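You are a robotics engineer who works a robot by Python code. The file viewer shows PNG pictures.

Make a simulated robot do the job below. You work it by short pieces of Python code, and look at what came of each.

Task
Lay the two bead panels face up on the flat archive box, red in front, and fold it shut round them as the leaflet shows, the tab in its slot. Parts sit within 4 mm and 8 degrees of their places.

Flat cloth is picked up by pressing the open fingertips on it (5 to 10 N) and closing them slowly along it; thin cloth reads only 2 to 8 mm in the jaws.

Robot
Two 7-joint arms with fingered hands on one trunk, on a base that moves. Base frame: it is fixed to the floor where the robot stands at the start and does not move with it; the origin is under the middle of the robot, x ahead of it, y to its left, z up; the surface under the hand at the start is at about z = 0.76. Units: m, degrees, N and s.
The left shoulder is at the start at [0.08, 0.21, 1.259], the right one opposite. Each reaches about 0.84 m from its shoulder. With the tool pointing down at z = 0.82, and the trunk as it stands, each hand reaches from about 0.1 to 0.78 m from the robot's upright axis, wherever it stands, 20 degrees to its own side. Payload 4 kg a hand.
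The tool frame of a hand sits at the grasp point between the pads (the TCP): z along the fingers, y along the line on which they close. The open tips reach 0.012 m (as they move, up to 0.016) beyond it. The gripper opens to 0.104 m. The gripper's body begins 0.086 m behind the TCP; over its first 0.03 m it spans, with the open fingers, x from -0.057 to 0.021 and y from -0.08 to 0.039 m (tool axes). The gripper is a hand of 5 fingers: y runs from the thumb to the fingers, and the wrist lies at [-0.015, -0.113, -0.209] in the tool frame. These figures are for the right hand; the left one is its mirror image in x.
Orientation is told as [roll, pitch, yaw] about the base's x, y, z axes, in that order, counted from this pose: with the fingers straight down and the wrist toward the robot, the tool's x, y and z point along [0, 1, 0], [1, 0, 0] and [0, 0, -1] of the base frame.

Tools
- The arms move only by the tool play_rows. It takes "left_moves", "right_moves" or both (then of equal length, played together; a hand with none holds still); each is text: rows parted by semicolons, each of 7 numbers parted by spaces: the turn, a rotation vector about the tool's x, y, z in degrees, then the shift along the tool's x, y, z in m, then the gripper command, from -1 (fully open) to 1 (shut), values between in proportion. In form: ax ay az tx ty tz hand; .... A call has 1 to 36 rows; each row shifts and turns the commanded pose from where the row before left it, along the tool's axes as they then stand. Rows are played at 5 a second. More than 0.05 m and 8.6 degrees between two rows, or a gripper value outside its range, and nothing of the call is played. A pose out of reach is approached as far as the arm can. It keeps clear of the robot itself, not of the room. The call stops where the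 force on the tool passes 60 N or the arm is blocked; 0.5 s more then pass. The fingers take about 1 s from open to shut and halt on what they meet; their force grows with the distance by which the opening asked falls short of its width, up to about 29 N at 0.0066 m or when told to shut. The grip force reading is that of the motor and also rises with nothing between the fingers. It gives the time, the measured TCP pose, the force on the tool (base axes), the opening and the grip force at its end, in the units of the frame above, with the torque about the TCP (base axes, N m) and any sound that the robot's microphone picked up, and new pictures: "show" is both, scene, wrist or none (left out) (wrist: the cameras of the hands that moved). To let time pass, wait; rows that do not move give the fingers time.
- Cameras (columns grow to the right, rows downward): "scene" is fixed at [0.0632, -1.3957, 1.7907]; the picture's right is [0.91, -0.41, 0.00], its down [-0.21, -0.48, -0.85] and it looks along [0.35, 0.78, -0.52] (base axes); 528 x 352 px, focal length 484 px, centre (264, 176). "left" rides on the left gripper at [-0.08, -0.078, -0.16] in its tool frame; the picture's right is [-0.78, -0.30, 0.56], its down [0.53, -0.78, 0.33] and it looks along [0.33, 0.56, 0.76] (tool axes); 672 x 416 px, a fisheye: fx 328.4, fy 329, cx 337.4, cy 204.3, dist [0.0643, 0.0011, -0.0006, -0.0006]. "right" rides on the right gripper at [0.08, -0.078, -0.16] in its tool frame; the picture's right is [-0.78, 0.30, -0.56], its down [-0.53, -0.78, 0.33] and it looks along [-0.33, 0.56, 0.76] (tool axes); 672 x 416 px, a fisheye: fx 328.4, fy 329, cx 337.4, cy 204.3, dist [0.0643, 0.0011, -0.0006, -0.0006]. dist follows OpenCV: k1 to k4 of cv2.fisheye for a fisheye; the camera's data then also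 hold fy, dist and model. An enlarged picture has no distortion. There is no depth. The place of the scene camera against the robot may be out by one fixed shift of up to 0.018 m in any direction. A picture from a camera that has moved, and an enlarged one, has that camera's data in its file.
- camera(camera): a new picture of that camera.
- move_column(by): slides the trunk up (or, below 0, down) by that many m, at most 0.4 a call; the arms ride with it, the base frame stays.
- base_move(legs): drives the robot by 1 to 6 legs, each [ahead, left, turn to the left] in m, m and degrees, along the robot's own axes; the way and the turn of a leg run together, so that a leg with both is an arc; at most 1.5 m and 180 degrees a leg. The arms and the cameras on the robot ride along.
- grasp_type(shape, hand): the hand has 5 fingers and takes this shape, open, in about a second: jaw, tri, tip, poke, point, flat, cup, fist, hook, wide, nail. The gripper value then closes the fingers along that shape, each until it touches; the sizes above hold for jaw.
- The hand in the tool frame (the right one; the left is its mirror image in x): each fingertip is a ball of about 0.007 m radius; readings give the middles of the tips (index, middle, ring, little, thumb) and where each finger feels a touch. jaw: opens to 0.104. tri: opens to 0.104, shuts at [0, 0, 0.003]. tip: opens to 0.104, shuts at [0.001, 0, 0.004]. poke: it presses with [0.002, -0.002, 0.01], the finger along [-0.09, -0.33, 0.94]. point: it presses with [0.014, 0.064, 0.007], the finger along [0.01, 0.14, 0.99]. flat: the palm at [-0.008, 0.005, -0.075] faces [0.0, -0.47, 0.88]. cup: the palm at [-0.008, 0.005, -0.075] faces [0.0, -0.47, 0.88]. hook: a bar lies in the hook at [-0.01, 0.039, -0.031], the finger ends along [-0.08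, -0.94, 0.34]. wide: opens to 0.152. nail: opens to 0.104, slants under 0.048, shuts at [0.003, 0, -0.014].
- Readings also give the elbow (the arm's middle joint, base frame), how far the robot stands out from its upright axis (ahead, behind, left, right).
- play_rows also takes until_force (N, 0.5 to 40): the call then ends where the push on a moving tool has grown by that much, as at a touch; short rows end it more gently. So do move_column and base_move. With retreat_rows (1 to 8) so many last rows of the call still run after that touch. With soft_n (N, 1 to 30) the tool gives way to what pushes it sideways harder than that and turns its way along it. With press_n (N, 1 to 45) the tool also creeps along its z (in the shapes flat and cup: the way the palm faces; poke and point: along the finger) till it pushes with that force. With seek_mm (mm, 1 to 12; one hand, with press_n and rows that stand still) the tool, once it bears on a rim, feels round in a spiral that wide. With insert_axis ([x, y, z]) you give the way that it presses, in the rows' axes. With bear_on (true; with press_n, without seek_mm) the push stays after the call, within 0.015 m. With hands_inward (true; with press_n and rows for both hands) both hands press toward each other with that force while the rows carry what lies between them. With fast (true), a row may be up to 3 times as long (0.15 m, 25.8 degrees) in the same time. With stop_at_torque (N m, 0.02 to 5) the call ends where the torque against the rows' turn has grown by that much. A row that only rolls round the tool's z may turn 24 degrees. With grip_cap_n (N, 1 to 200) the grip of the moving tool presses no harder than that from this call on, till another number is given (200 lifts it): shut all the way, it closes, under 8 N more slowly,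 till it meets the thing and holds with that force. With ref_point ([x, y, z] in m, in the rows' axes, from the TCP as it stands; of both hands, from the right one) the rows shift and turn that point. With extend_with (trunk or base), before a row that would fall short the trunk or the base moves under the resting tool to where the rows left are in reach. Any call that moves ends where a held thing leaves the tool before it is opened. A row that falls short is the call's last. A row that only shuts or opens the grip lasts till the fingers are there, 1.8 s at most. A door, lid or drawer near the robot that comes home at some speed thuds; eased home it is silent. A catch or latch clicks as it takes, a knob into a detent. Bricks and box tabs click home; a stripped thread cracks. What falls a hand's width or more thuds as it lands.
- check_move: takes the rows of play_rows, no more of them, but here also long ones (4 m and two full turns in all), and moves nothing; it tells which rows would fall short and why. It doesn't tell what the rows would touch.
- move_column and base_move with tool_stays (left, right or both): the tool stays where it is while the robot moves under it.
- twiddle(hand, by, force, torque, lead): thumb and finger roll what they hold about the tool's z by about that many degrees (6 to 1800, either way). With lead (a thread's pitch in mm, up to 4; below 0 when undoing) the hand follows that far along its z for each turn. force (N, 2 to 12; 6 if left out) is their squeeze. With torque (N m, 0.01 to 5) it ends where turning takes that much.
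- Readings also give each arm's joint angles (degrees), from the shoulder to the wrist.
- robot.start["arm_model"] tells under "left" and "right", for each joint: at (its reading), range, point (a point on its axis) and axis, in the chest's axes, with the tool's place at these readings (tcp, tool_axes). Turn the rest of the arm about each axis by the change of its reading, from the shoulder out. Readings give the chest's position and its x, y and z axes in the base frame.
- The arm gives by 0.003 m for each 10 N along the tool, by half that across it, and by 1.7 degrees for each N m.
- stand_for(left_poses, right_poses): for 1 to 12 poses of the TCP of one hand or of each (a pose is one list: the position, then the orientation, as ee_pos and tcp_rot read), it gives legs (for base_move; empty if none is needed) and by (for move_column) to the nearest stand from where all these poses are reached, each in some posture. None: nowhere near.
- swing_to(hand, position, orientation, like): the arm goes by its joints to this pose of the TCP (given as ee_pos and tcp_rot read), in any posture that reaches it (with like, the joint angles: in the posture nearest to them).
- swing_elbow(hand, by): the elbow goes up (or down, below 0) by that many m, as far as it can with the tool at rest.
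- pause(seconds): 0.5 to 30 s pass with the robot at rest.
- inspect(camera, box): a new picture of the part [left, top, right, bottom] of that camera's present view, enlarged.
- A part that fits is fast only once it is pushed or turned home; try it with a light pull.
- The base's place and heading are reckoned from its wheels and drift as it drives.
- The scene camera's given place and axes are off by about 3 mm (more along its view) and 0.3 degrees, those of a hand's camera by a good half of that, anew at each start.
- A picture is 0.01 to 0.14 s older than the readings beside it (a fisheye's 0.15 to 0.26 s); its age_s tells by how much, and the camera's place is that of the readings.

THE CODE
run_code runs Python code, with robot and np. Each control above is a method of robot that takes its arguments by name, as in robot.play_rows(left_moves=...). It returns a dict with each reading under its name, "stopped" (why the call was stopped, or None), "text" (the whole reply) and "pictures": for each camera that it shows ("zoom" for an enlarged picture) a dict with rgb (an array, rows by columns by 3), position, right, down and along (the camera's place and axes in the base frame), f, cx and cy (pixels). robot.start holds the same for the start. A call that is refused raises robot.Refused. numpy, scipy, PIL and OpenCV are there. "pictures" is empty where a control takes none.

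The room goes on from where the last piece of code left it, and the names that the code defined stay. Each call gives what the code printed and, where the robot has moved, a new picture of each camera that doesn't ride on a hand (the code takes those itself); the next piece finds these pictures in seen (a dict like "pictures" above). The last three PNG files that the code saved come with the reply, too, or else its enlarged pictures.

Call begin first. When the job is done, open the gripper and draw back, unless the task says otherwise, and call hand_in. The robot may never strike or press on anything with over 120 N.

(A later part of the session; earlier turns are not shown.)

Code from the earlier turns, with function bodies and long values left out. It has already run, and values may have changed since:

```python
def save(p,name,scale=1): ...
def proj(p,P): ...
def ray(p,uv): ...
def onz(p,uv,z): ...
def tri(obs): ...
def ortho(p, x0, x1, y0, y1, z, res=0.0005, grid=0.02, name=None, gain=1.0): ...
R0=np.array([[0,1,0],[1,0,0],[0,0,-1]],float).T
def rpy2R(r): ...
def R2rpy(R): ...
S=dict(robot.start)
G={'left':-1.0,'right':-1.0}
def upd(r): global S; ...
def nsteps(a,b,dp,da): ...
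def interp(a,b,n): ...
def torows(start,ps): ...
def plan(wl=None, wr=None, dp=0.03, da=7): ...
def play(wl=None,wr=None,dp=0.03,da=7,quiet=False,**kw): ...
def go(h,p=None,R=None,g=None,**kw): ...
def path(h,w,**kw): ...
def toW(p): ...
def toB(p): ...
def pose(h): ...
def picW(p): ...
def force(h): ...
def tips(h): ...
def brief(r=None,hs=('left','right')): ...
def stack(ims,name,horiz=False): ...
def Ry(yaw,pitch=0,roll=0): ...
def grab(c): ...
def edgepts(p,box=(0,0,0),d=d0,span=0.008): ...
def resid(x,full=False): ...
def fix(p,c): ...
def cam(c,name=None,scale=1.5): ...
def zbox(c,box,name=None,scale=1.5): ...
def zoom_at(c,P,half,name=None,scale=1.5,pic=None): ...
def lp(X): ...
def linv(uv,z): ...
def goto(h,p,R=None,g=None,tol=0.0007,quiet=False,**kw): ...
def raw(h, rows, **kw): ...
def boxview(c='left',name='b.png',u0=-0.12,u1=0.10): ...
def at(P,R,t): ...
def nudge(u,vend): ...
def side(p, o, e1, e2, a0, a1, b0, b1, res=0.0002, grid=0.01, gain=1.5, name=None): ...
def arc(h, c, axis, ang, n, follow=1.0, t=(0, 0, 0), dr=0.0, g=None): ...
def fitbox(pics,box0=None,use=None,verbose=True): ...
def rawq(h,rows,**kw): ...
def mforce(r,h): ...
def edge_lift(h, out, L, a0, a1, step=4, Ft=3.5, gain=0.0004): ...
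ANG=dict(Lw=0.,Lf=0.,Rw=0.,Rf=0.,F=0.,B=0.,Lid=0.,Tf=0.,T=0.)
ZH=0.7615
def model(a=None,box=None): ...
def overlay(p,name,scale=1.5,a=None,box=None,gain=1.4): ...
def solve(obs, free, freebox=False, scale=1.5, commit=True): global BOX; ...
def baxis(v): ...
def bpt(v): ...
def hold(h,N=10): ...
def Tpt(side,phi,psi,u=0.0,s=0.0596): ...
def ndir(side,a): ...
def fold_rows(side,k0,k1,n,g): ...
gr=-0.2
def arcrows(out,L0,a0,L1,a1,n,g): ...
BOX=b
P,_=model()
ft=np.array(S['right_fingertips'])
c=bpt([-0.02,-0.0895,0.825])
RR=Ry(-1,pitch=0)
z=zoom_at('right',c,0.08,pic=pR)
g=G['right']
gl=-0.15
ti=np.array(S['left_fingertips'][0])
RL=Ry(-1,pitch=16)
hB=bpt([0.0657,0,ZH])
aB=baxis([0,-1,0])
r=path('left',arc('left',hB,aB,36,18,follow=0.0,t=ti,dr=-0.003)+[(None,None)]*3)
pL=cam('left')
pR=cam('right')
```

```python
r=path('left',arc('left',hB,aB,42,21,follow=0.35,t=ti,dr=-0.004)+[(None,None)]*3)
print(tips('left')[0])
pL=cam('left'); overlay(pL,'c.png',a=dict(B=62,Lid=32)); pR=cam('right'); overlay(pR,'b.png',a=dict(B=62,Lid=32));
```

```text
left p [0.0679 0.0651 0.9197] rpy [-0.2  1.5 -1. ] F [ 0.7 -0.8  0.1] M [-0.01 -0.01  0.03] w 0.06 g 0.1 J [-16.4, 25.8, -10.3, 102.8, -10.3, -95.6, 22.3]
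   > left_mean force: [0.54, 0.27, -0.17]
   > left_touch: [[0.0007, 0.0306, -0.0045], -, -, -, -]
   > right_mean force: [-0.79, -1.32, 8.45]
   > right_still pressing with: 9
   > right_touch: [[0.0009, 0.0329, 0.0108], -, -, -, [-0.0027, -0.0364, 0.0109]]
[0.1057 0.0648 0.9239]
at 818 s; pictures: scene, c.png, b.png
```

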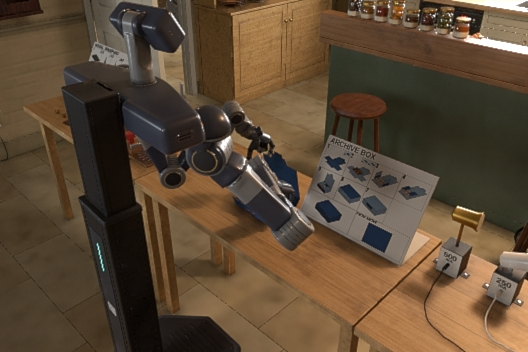

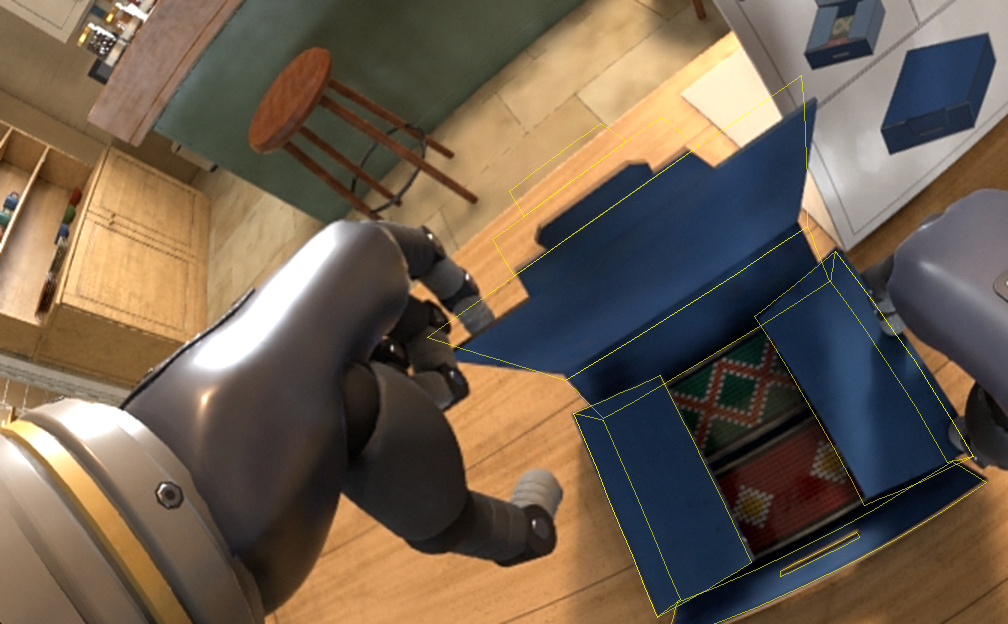

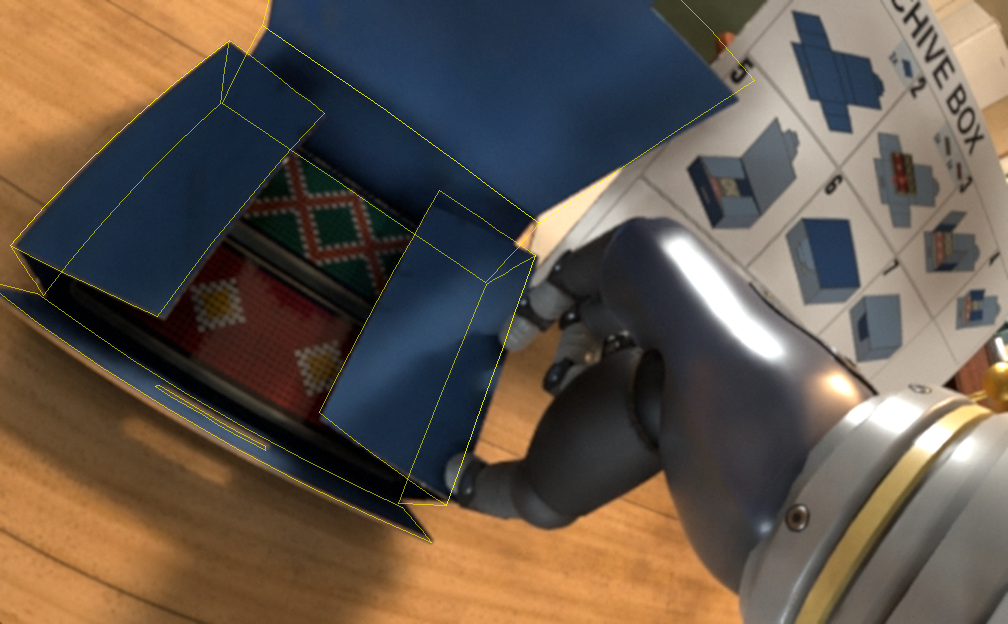

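```python
pR=cam('right'); z=zoom_at('right',bpt([-0.005,0.0,0.79]),0.105,pic=pR); overlay(z,'a.png',a=dict(B=60,Lid=38),gain=1.8)
ortho(z,BOX[0]-0.07,BOX[0]+0.07,-0.07,0.07,0.7755,res=0.00016,grid=0.01,gain=2.2,name='b.png'); print(BOX)
```

```text
[ 0.0248 -0.003  -0.0165]
at 818 s; pictures: a.png, b.png
```

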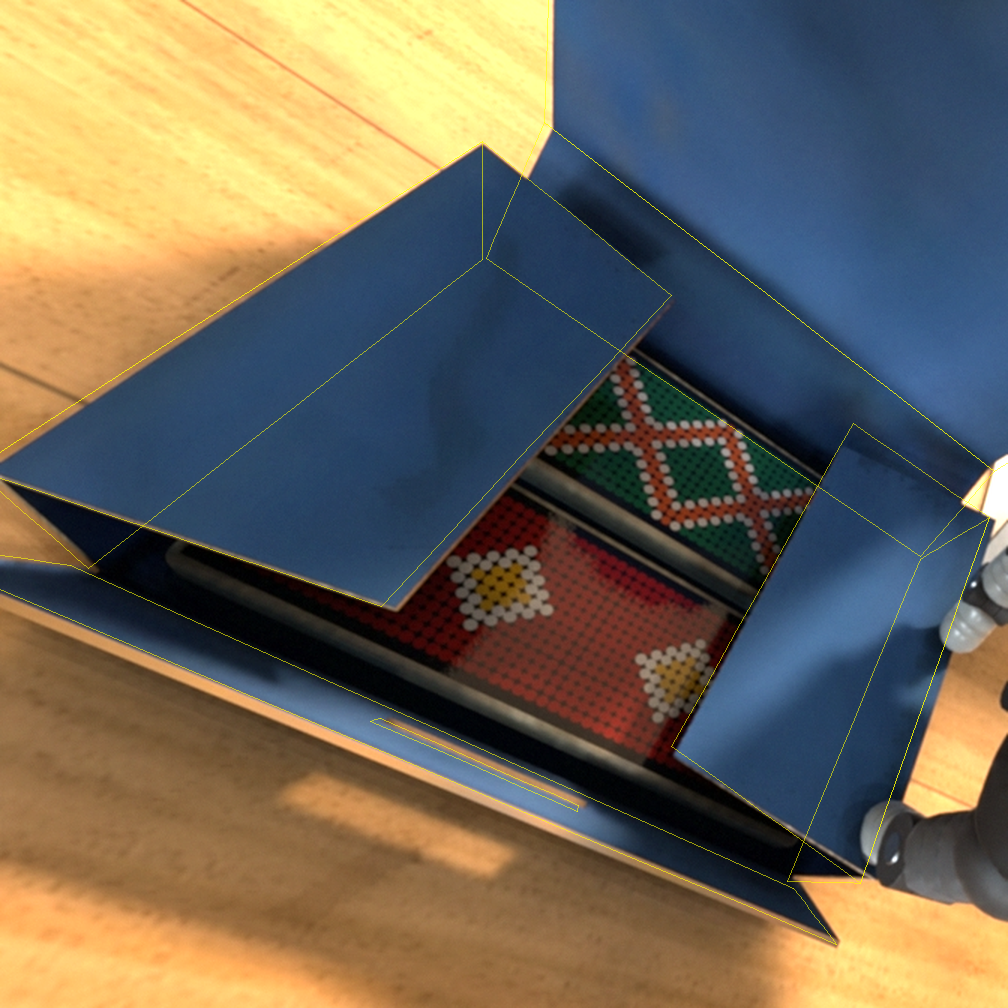

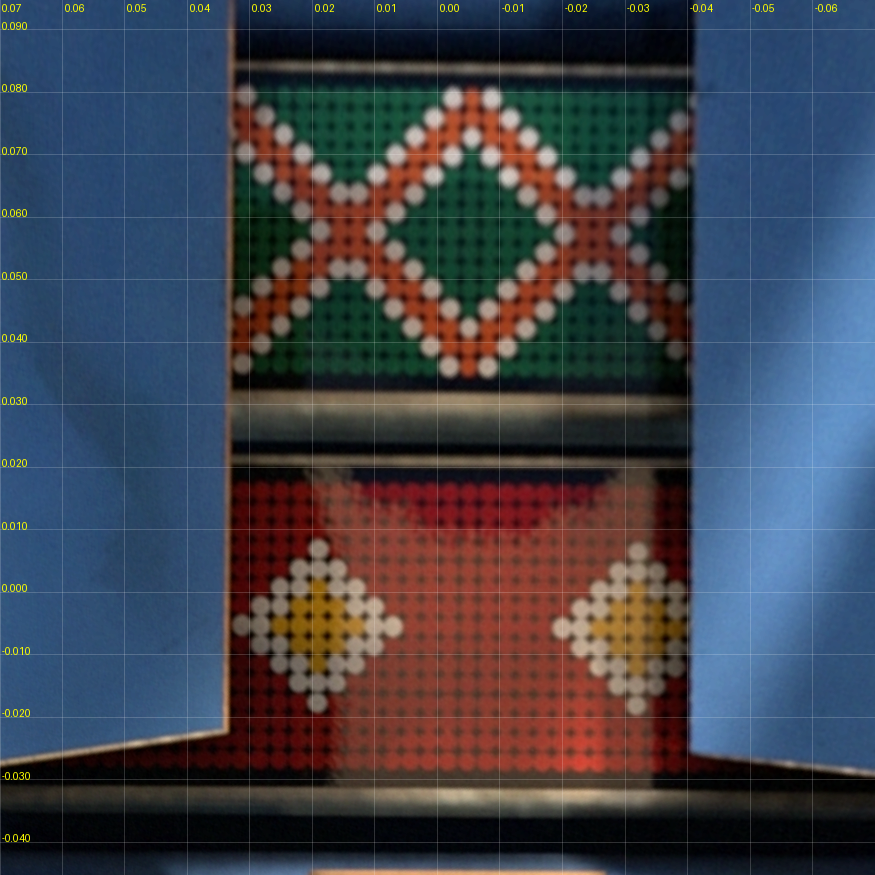

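```python
import inspect as _i
ANG.update(B=60,Lid=38)
brief()
print(tips('left').round(4)); print(tips('right').round(4))
z=zoom_at('scene',[0.03,0,0.84],0.2,'s.png',scale=2)
pL=cam('left'); overlay(pL,'l.png'); pR=cam('right'); overlay(pR,'r.png')
```

```text
left p [0.0679 0.0651 0.9197] rpy [-0.2  1.5 -1. ] F [ 0.7 -0.8  0.1] M [-0.01 -0.01  0.03] w 0.06 g 0.1 J [-16.4, 25.8, -10.3, 102.8, -10.3, -95.6, 22.3]
right p [ 0.0042 -0.0937  0.8163] rpy [ 0.   0.  -1.3] F [-1.6 -0.1  8.4] M [ 0.02 -0.17  0.  ] w 0.0499 g 0.7 J [52.2, 45.9, -108.4, 109.7, 8.6, -76.6, 69.4]
[[0.1057 0.0648 0.9239]
 [0.0653 0.0741 0.9663]
 [0.0624 0.0908 0.9752]
 [0.062  0.1018 0.9806]
 [0.0305 0.0661 0.9272]]
[[ 0.0346 -0.0941  0.8117]
 [ 0.0003 -0.1028  0.8648]
 [-0.0031 -0.1183  0.8733]
 [-0.0045 -0.1296  0.8793]
 [-0.0294 -0.0927  0.8136]]
at 818 s; pictures: s.png, l.png, r.png
```

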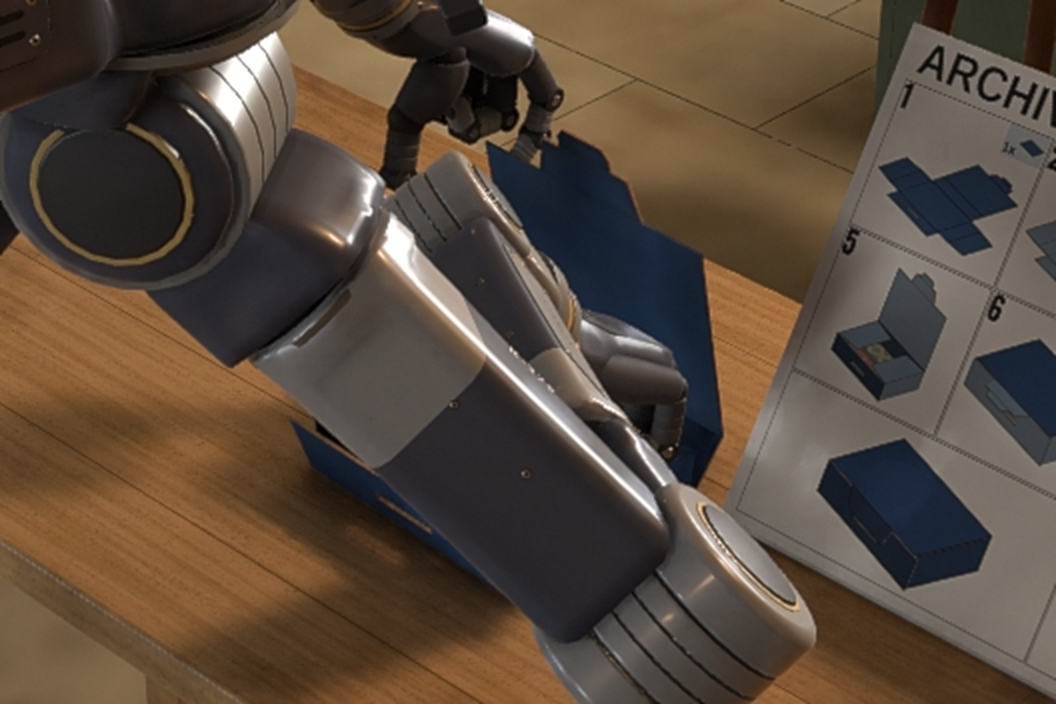

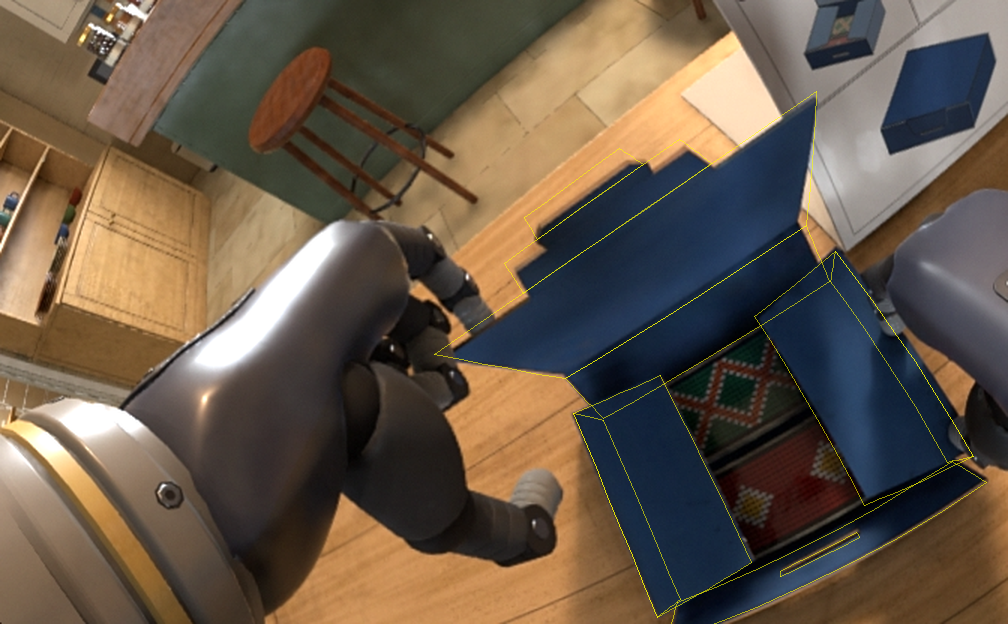

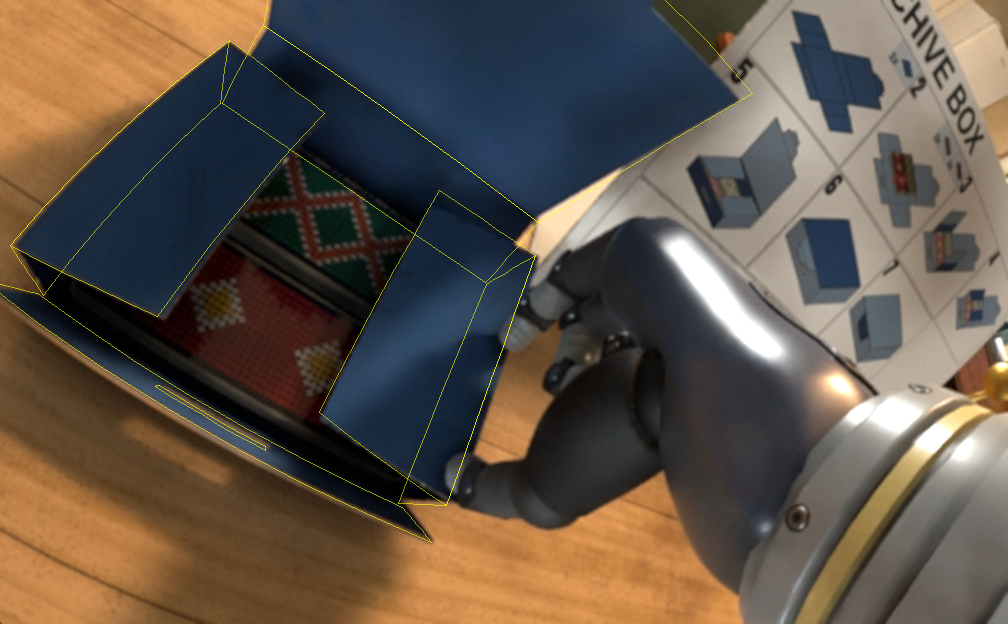

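```python
p=cam('scene','s0.png',2)
z=zbox('scene',[330,130,470,240],'s.png',2)
```

```text
at 818 s; pictures: s0.png, s.png
```

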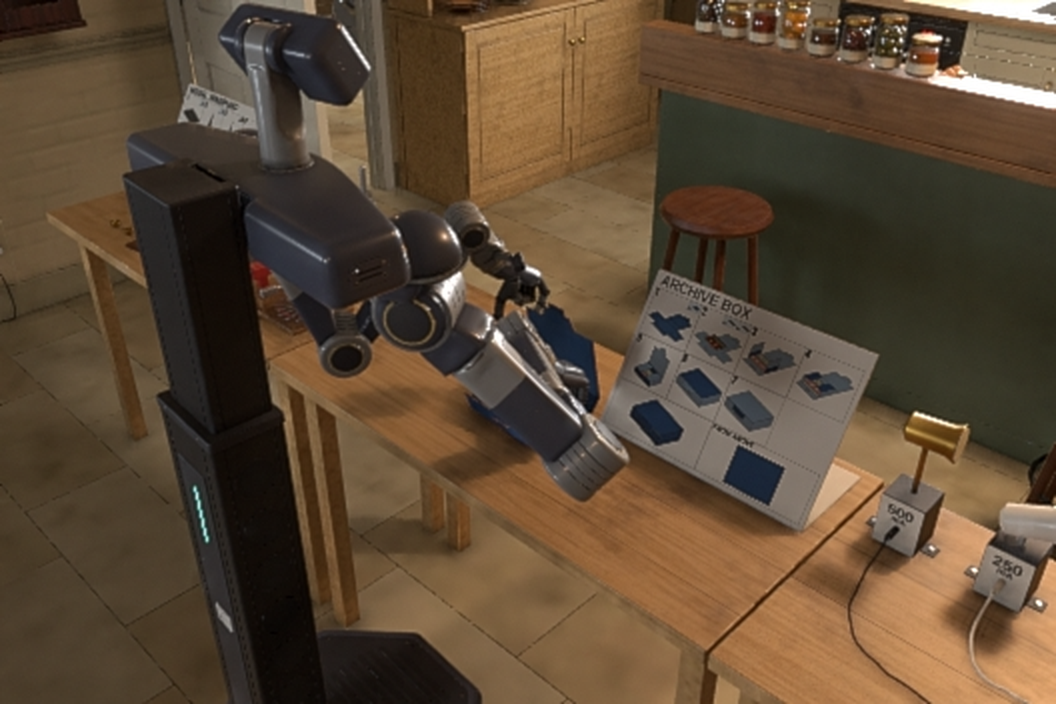

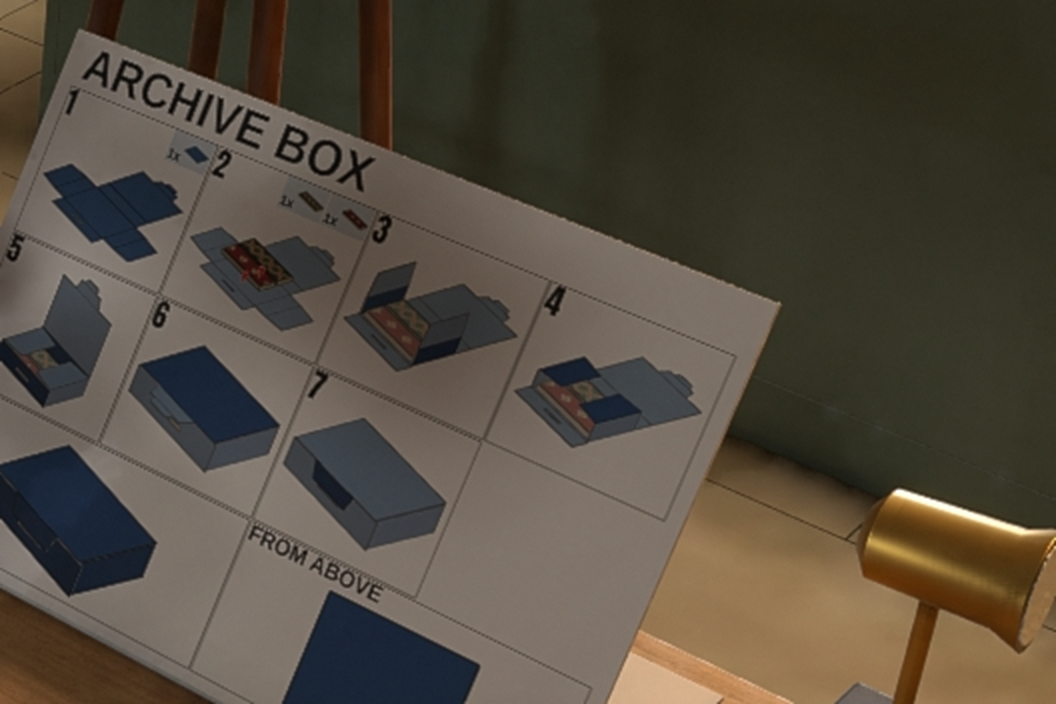

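```python
h='right'
p,R=pose(h); tp=tips(h); mid=(tp[0]+tp[4])/2; tmid=R.T@(mid-p); print(mid,tmid)
r=raw(h,[((0,0,0.003),G[h])]*4+[((0,0,0),G[h])]*2)
R2=Ry(-1.0)@R0.T@Ry(0,0,32) if False else Ry(-1.0,0,32)
print(R2.round(2))
tgt=np.array([mid[0],-0.0925,0.824])
r=goto(h,at(tgt,R2,tmid),R2)
print(tips(h).round(4)); brief(None,['left'])
pL=cam('left'); overlay(pL,'l.png'); pR=cam('right'); overlay(pR,'r.png')
```

```text
[ 0.0026 -0.0934  0.8126] [ 0.0003 -0.0016  0.0037]
right p [ 0.0048 -0.0938  0.8253] rpy [-0.3  0.4 -1.2] F [0.4 0.1 0.1] M [-0.    0.02 -0.02] w 0.0562 g 0.1 J [51.4, 46.3, -106.9, 110.8, 9.8, -78.6, 68.7]
   > left_mean force: [0.4, 0.26, 0.36]
   > left_touch: [[0.0001, 0.0298, -0.0042], -, -, -, -]
   > right_mean force: [0.32, 0.32, 0.08]
[[ 0.01  1.    0.01]
 [ 0.85 -0.02  0.53]
 [ 0.53  0.   -0.85]]
right p [ 0.0044 -0.0954  0.8263] rpy [32.4  0.  -0.6] F [-0.7  0.2 -0.6] M [-0.01  0.    0.01] w 0.0562 g 0.1 J [79.0, 50.9, -118.6, 108.6, 31.8, -34.6, 62.0]
   > left_touch: [[0.0002, 0.031, -0.004], -, -, -, -]
[[ 0.0398 -0.0934  0.8229]
 [ 0.0001 -0.1284  0.8607]
 [-0.0034 -0.1464  0.8591]
 [-0.0037 -0.1584  0.8588]
 [-0.0328 -0.0936  0.8239]]
left p [0.0676 0.0649 0.9182] rpy [-0.1  1.6 -1. ] F [ 0.3 -0.6  1.2] M [-0.01  0.03  0.  ] w 0.0601 g 0.1 J [-16.4, 25.8, -10.3, 102.9, -10.3, -95.7, 22.2]
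at 822 s; pictures: scene, l.png, r.png
```

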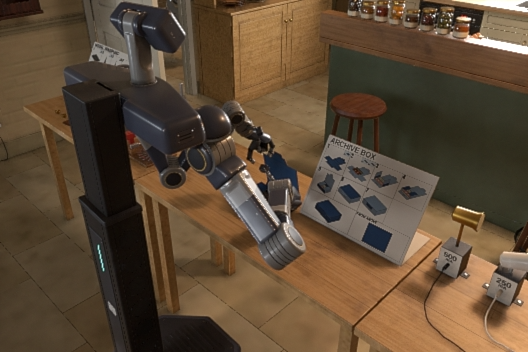

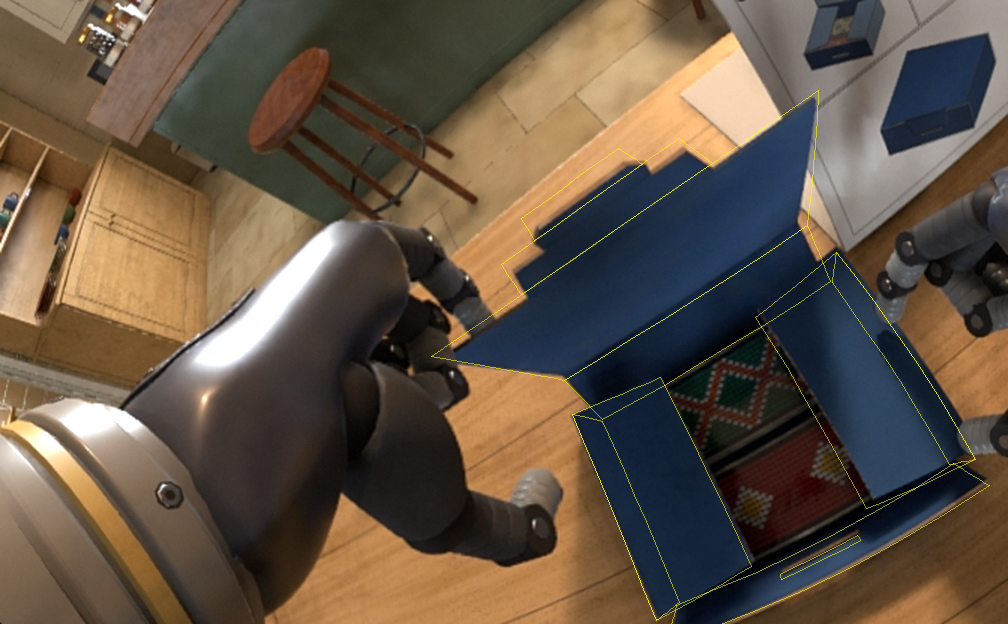

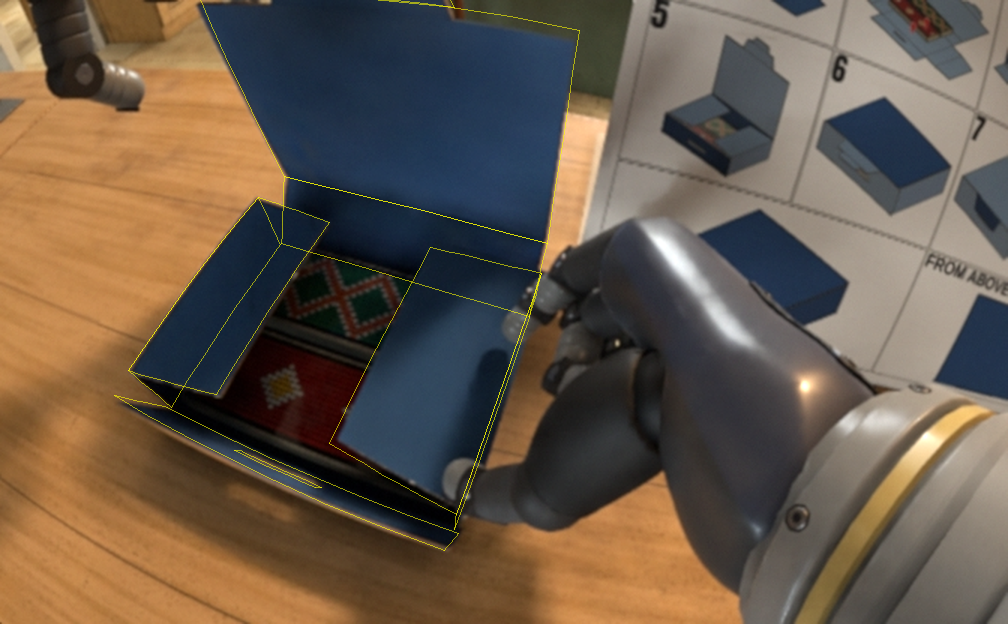

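```python
h='right'
r=raw(h,[((0,0.0004,-0.001),0.02)]*3+[((0,0,0),0.02)]*2)
hold(h,9)
print(tips(h).round(4))
def lidpt(B,Ld,s,off,v):
    # point s along the lid from its hinge, off outside its mid plane
    b=np.radians(B); t=np.radians(B+Ld)
    return bpt([0.0657+0.0468*np.cos(b)+s*np.cos(t)+off*np.sin(t),v,ZH+0.0468*np.sin(b)+s*np.sin(t)-off*np.cos(t)])
print(tips('left')[0].round(4), lidpt(60,38,0.122,0.008,0.069).round(4), lidpt(60,36,0.122,0.008,0.069).round(4))
pL=cam('left'); overlay(pL,'l.png'); pR=cam('right'); overlay(pR,'r.png')
```

```text
right p [ 0.0047 -0.0941  0.8232] rpy [32.3  0.  -0.6] F [ 0.3 -0.2  0.6] M [0.01 0.01 0.01] w 0.0487 g 0.0 J [78.9, 50.3, -118.9, 108.2, 31.3, -34.5, 62.0]
   > left_mean force: [0.13, 0.08, 0.17]
   > right_mean force: [0.15, 0.07, -0.05]
right p [ 0.0054 -0.0927  0.8201] rpy [32.3  0.  -0.6] F [ 0.2  0.3 -0.1] M [ 0.   -0.02  0.01] w 0.0503 g 0.0 J [79.0, 49.9, -119.3, 107.5, 31.0, -33.9, 61.8]
   > left_touch: [[0.0, 0.0312, -0.0038], -, -, -, -]
   > stopped in row 6 (right hand): the force on the tool changed by as much as was asked; the commanded pose now lies on the row's line, as far along as the tool got
right p [ 0.0036 -0.0939  0.8159] rpy [32.6  0.  -0.7] F [-0.1 -1.1  8.6] M [-0.01  0.16 -0.04] w 0.0509 g 0.1 J [79.3, 49.8, -119.7, 106.9, 31.2, -33.0, 61.5]
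   > left_mean force: [0.45, -0.1, 0.3]
   > right_mean force: [-0.38, -0.31, 7.88]
   > right_still pressing with: 9
   > right_touch: [[-0.0061, 0.0351, 0.0116], -, -, -, [-0.0059, -0.0355, 0.0111]]
[[ 0.0366 -0.0927  0.8121]
 [-0.0008 -0.1269  0.8502]
 [-0.0043 -0.1449  0.8485]
 [-0.0054 -0.1586  0.8479]
 [-0.0295 -0.0916  0.8127]]
[0.1048 0.0642 0.9223] [0.106  0.0647 0.924 ] [0.1102 0.0646 0.9242]
at 827 s; pictures: scene, l.png, r.png
```

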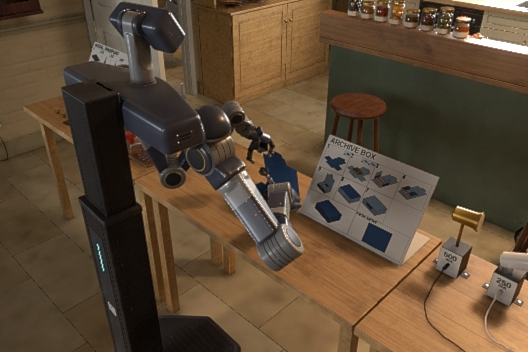

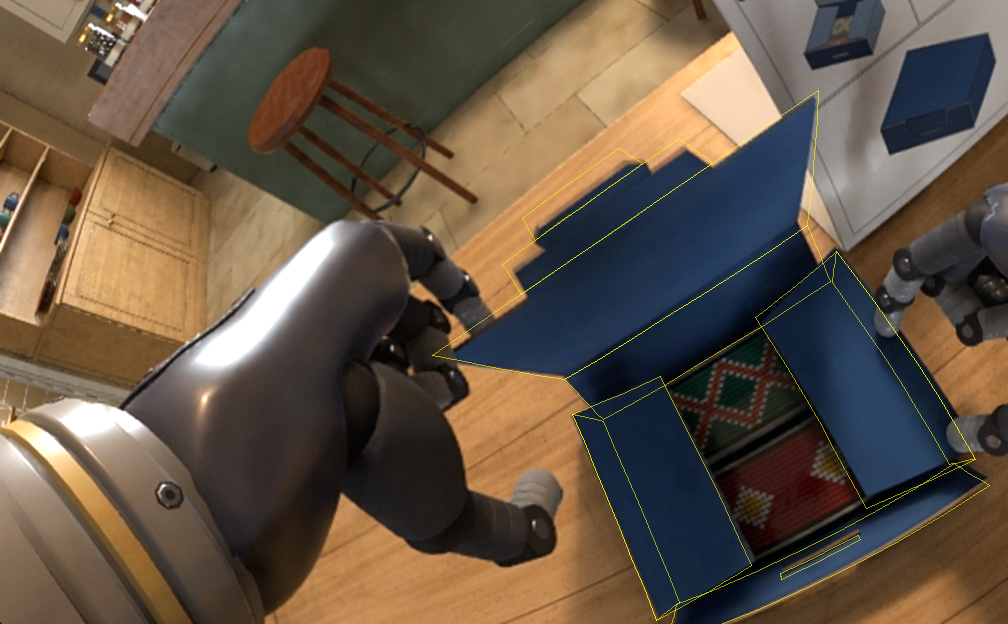

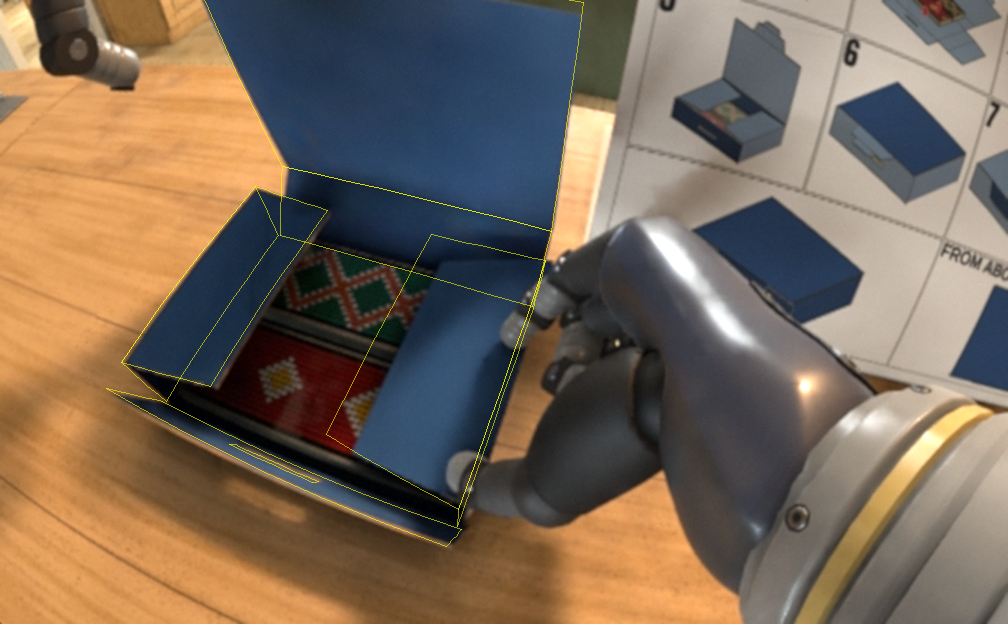

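```python
h='left'
p,R=pose(h); ti=R.T@(tips(h)[0]-p); print(ti)
RLd=Ry(-1,0,0)
w=[(at(lidpt(B_,L_,0.121,0.008,0.067),RLd,ti),RLd,None) for B_,L_ in zip(np.linspace(62,80,10),np.linspace(38,42,10))]
r=path(h,w,dp=0.006)
print(tips(h).round(4))
ANG.update(B=80,Lid=42)
pL=cam('left'); overlay(pL,'l.png'); pR=cam('right'); overlay(pR,'r.png')
```

```text
[-0.0001  0.0373 -0.005 ]
left p [0.0052 0.0632 0.91  ] rpy [-0.1  0.2 -1.1] F [-0.4 -0.2  1.2] M [-0.01 -0.01 -0.04] w 0.0599 g 0.0 J [-19.2, 15.1, -13.3, 114.7, -15.3, -96.8, 26.0]
   > left_touch: [[0.0007, 0.0308, -0.0019], -, -, -, -]
   > right_still pressing with: 9
   > right_touch: [[-0.0058, 0.0349, 0.0111], -, -, -, [-0.0061, -0.0365, 0.0108]]
[[ 0.0425  0.0624  0.9149]
 [ 0.0017  0.0722  0.9565]
 [-0.0015  0.0888  0.9654]
 [-0.002   0.0999  0.9708]
 [-0.0323  0.0642  0.9166]]
at 831 s; pictures: scene, l.png, r.png
```

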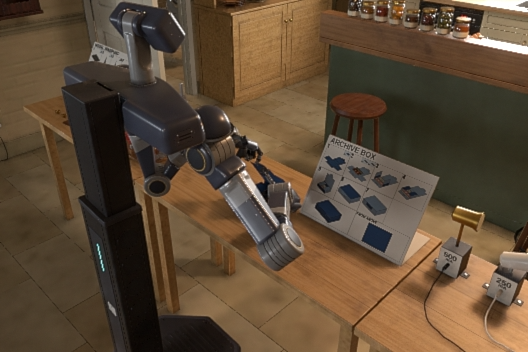

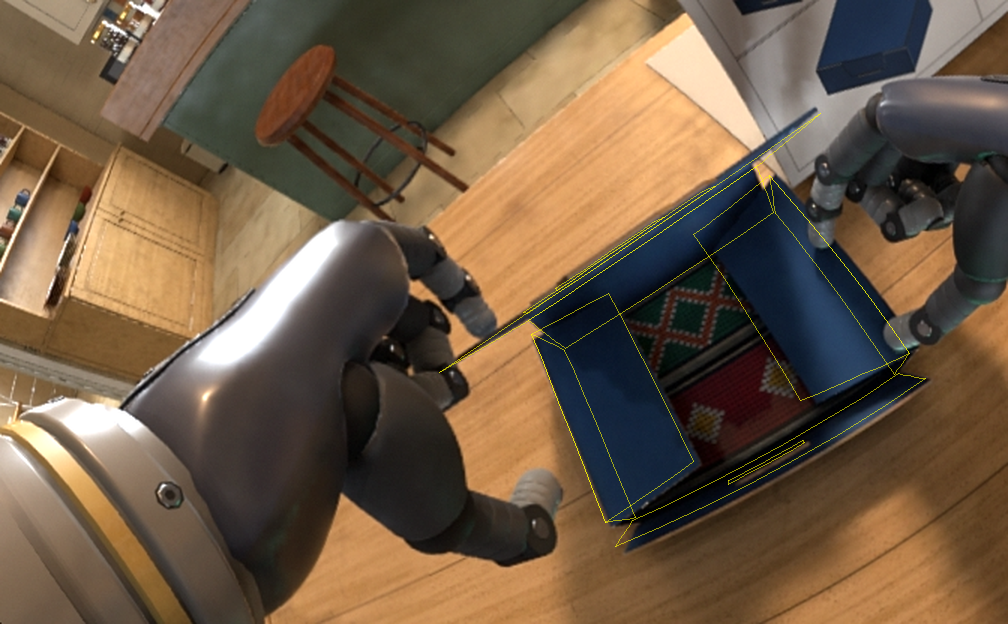

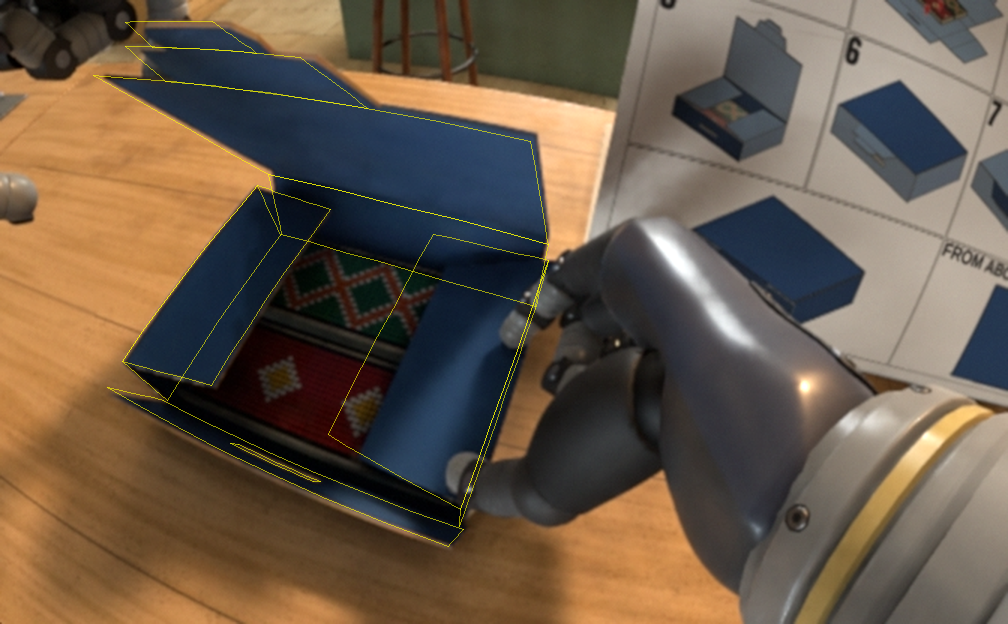

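```python
solve([(pR,{'Rf1b':(447,269),'Rf1f':(364,457),'Rw1b':(547,259)})],['Rw','Rf'],commit=False)
h='right'
r=raw(h,[((0,0,0.004),G[h])]*3+[((0,0,0),G[h])]*3)
pR=cam('right'); overlay(pR,'r.png'); print(tips(h).round(4))
pL=cam('left'); overlay(pL,'l.png')
```

```text
{'Rw': 85.2, 'Rf': 117.3} box [ 0.0248 -0.003 ] -0.94 res mm [2.  4.  2.4]
right p [ 0.0061 -0.0941  0.8242] rpy [32.1  0.1 -0.6] F [-0.8  0.5  0. ] M [-0.03  0.01  0.04] w 0.0511 g 0.1 J [78.8, 50.2, -118.6, 108.0, 31.5, -34.6, 61.7]
   > left_mean force: [0.06, 0.42, 0.26]
   > left_touch: [[0.0001, 0.0318, -0.002], -, -, -, -]
   > right_mean force: [-0.15, 0.41, 0.21]
[[ 0.0391 -0.0928  0.8203]
 [ 0.0018 -0.1268  0.8588]
 [-0.0017 -0.1448  0.8573]
 [-0.0028 -0.1586  0.8568]
 [-0.0277 -0.0922  0.8214]]
at 833 s; pictures: scene, r.png, l.png
```

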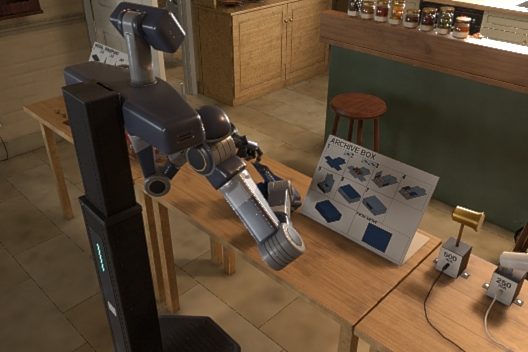

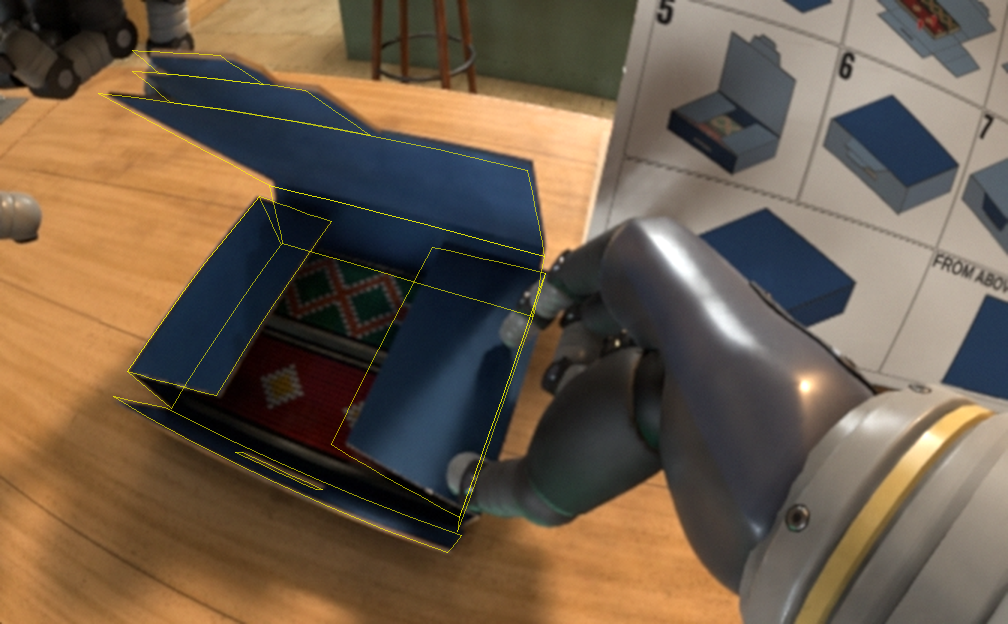

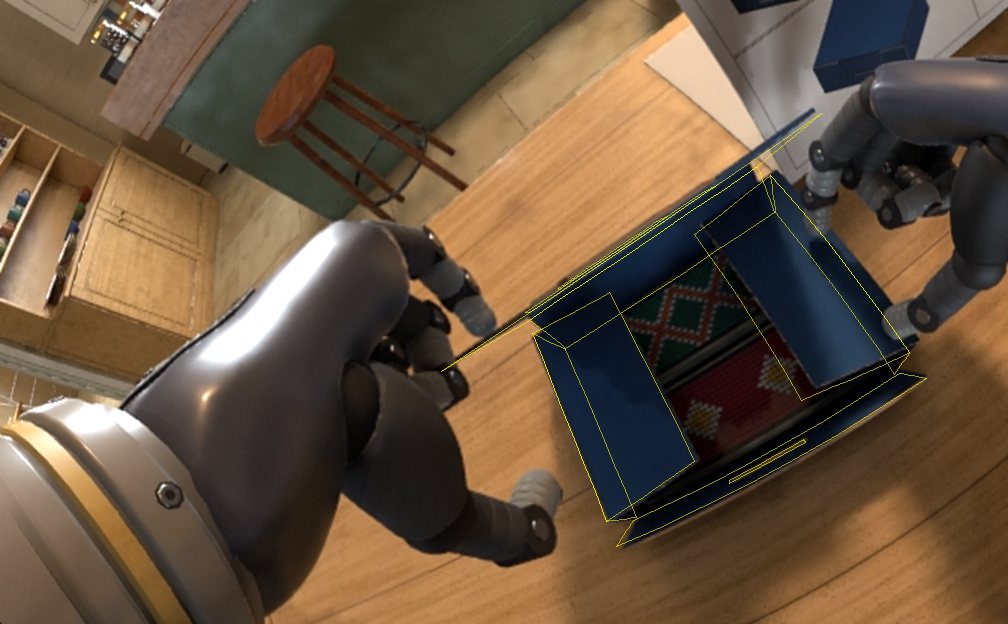

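```python
zr=zoom_at('right',[0.02,-0.06,0.80],0.09,pic=pR); overlay(zr,'r.png',gain=1.8)
zl=zoom_at('left',[0.02,-0.06,0.80],0.085,pic=pL); overlay(zl,'l.png',gain=1.8)
print(zr['rgb'].shape, zl['rgb'].shape)
```

```text
(672, 672, 3) (672, 672, 3)
at 833 s; pictures: r.png, l.png
```

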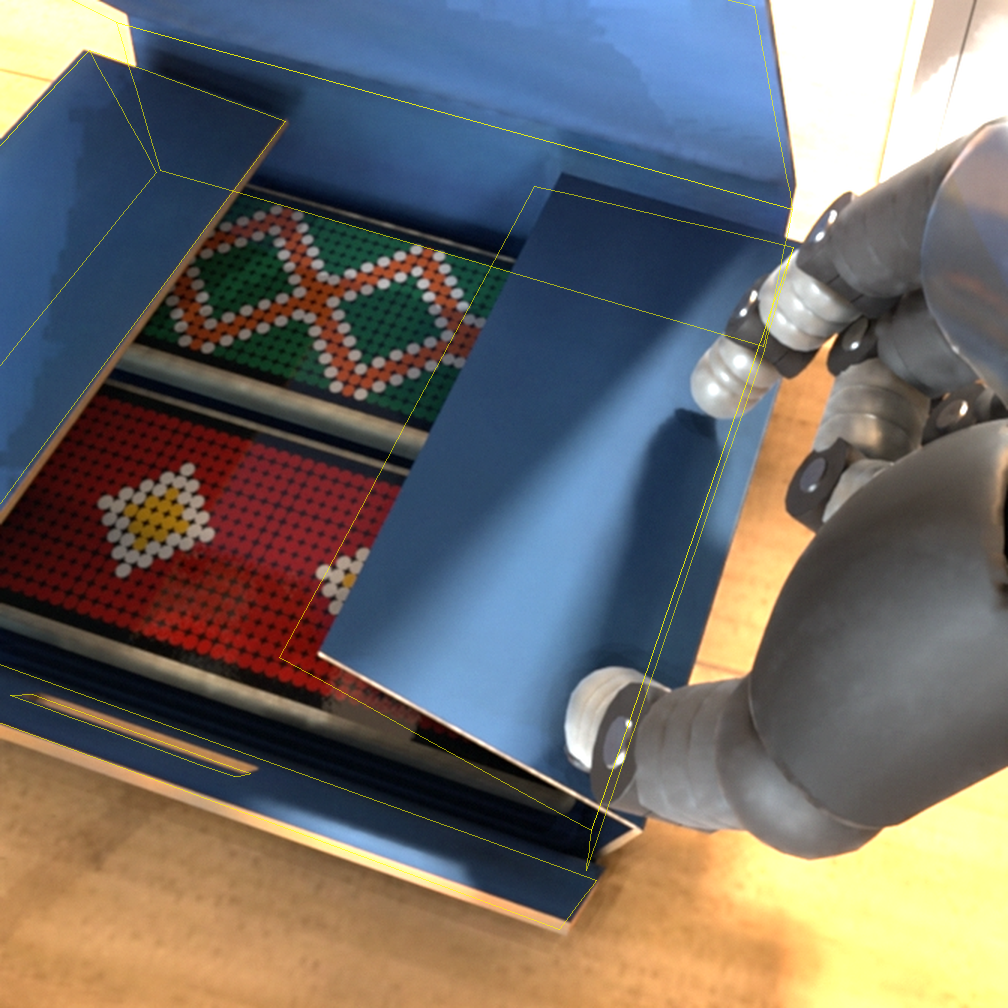

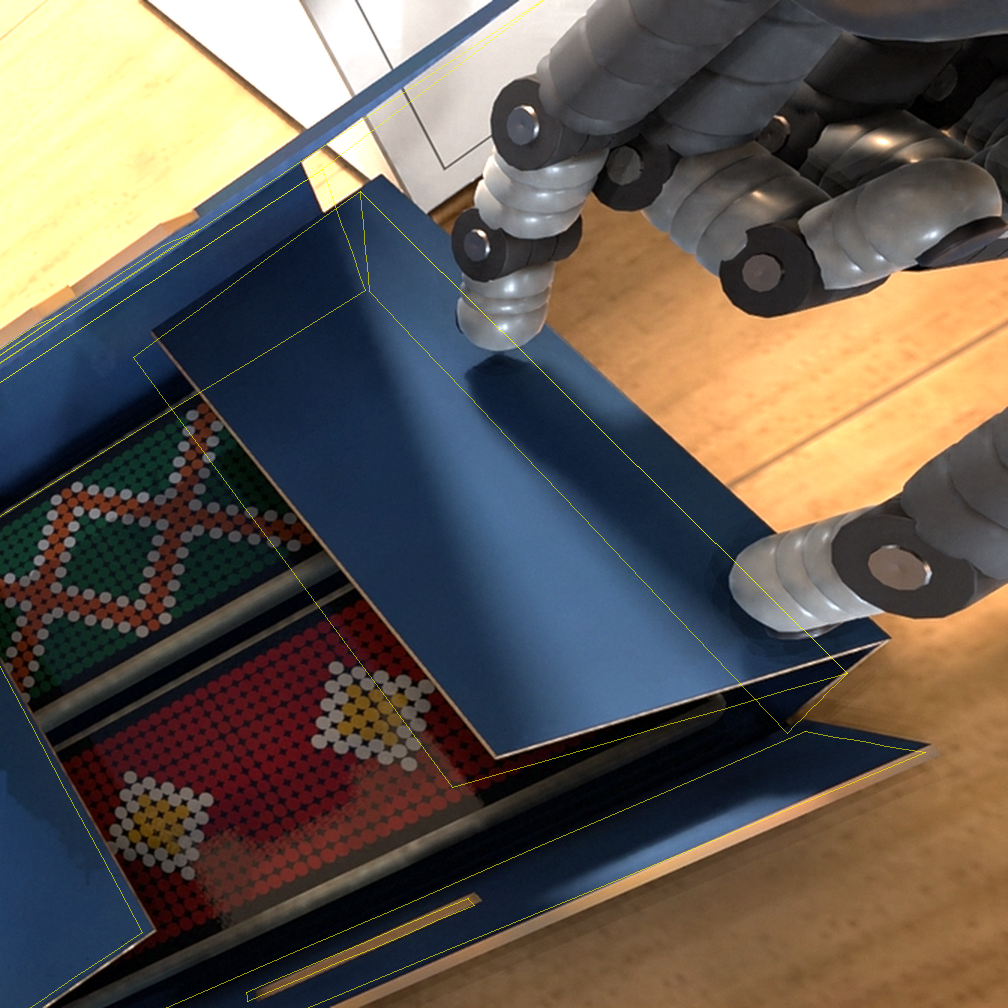

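```python
solve([(zr,{'Rf1b':(561,175),'Rf1f':(320,654),'Rw1f':(638,830),'Lf1b':(286,122),'Lw1b':(88,52),'F1r':(567,930),'B1l':(124,14)}),
       (zl,{'Rf1b':(154,336),'Rf1f':(498,757),'Rw1f':(886,640),'Rw1b':(380,177),'F1r':(932,748),'Lf1f':(155,932),'B1r':(300,158)})],['Rw','Rf','Lw','Lf','F','B'],freebox=True)
print(S['right_touch'] if 'right_touch' in S else None)
```

```text
{'Rw': 78.6, 'Rf': 90.4, 'Lw': 89.3, 'Lf': 86.6, 'F': 70.1, 'B': 73.1} box [ 0.025  -0.0029] -0.01 res mm [0.6 0.9 0.8 0.1 0.4 0.2 0.2 1.5 0.7 0.5 0.9 0.1 0.7 0.2]
[[-0.0058, 0.0349, 0.0111], None, None, None, [-0.0061, -0.0365, 0.0108]]
at 833 s; pictures: none, as the robot has not moved
```

```python
h='right'
ANG.update(Lid=50)
r=raw(h,[((0,0,0.001),0.12)]*2+[((0,0,0),0.12)]*2)
p,R=pose(h); tp=tips(h); mid=(tp[0]+tp[4])/2; tmid=R.T@(mid-p)
R2=Ry(0,0,32)
vtop=bpt([0,-0.0885-0.044*np.cos(np.radians(ANG['Rw'])),0])[1]; print(vtop)
r=goto(h,at([0.005,vtop-0.0052,0.819],R2,tmid),R2)
print(tips(h)[[0,4]].round(4))
r=raw(h,[((0,0,-0.001),G[h])]*16,until_force=3.0)
print(tips(h)[[0,4]].round(4))
zr=zoom_at('right',[0.02,-0.06,0.80],0.09); overlay(zr,'r.png',gain=1.8)
zl=zoom_at('left',[0.02,-0.06,0.80],0.085); overlay(zl,'l.png',gain=1.8)
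```

```text
right p [ 0.0036 -0.0934  0.8251] rpy [32.2  0.1 -0.6] F [ 0.5 -0.9  0. ] M [-0.   -0.01  0.  ] w 0.0448 g 0.1 J [79.0, 50.2, -118.7, 108.5, 31.4, -34.9, 61.8]
   > left_mean force: [0.71, -0.26, 0.19]
   > right_mean force: [-0.13, 0.13, 0.0]
-0.10013481160286837
right p [ 0.0046 -0.1075  0.8237] rpy [32.2  0.5  0.3] F [-0.3 -0.4 -0.3] M [-0.03  0.02 -0.02] w 0.0448 g 0.0 J [78.8, 54.1, -119.2, 107.4, 36.4, -31.8, 59.7]
[[ 0.034  -0.1048  0.8192]
 [-0.0259 -0.1062  0.8208]]
right p [ 0.0045 -0.107   0.8154] rpy [32.4  0.4  0.2] F [ 1.2  0.7 -0.4] M [0.01 0.01 0.03] w 0.0451 g 0.2 J [79.2, 53.2, -120.1, 106.1, 35.8, -30.5, 59.1]
   > stopped in row 12 (right hand): the force on the tool changed by as much as was asked; the commanded pose now lies on the row's line, as far along as the tool got
[[ 0.0339 -0.1043  0.8109]
 [-0.026  -0.1055  0.8124]]
at 838 s; pictures: scene, r.png, l.png
```

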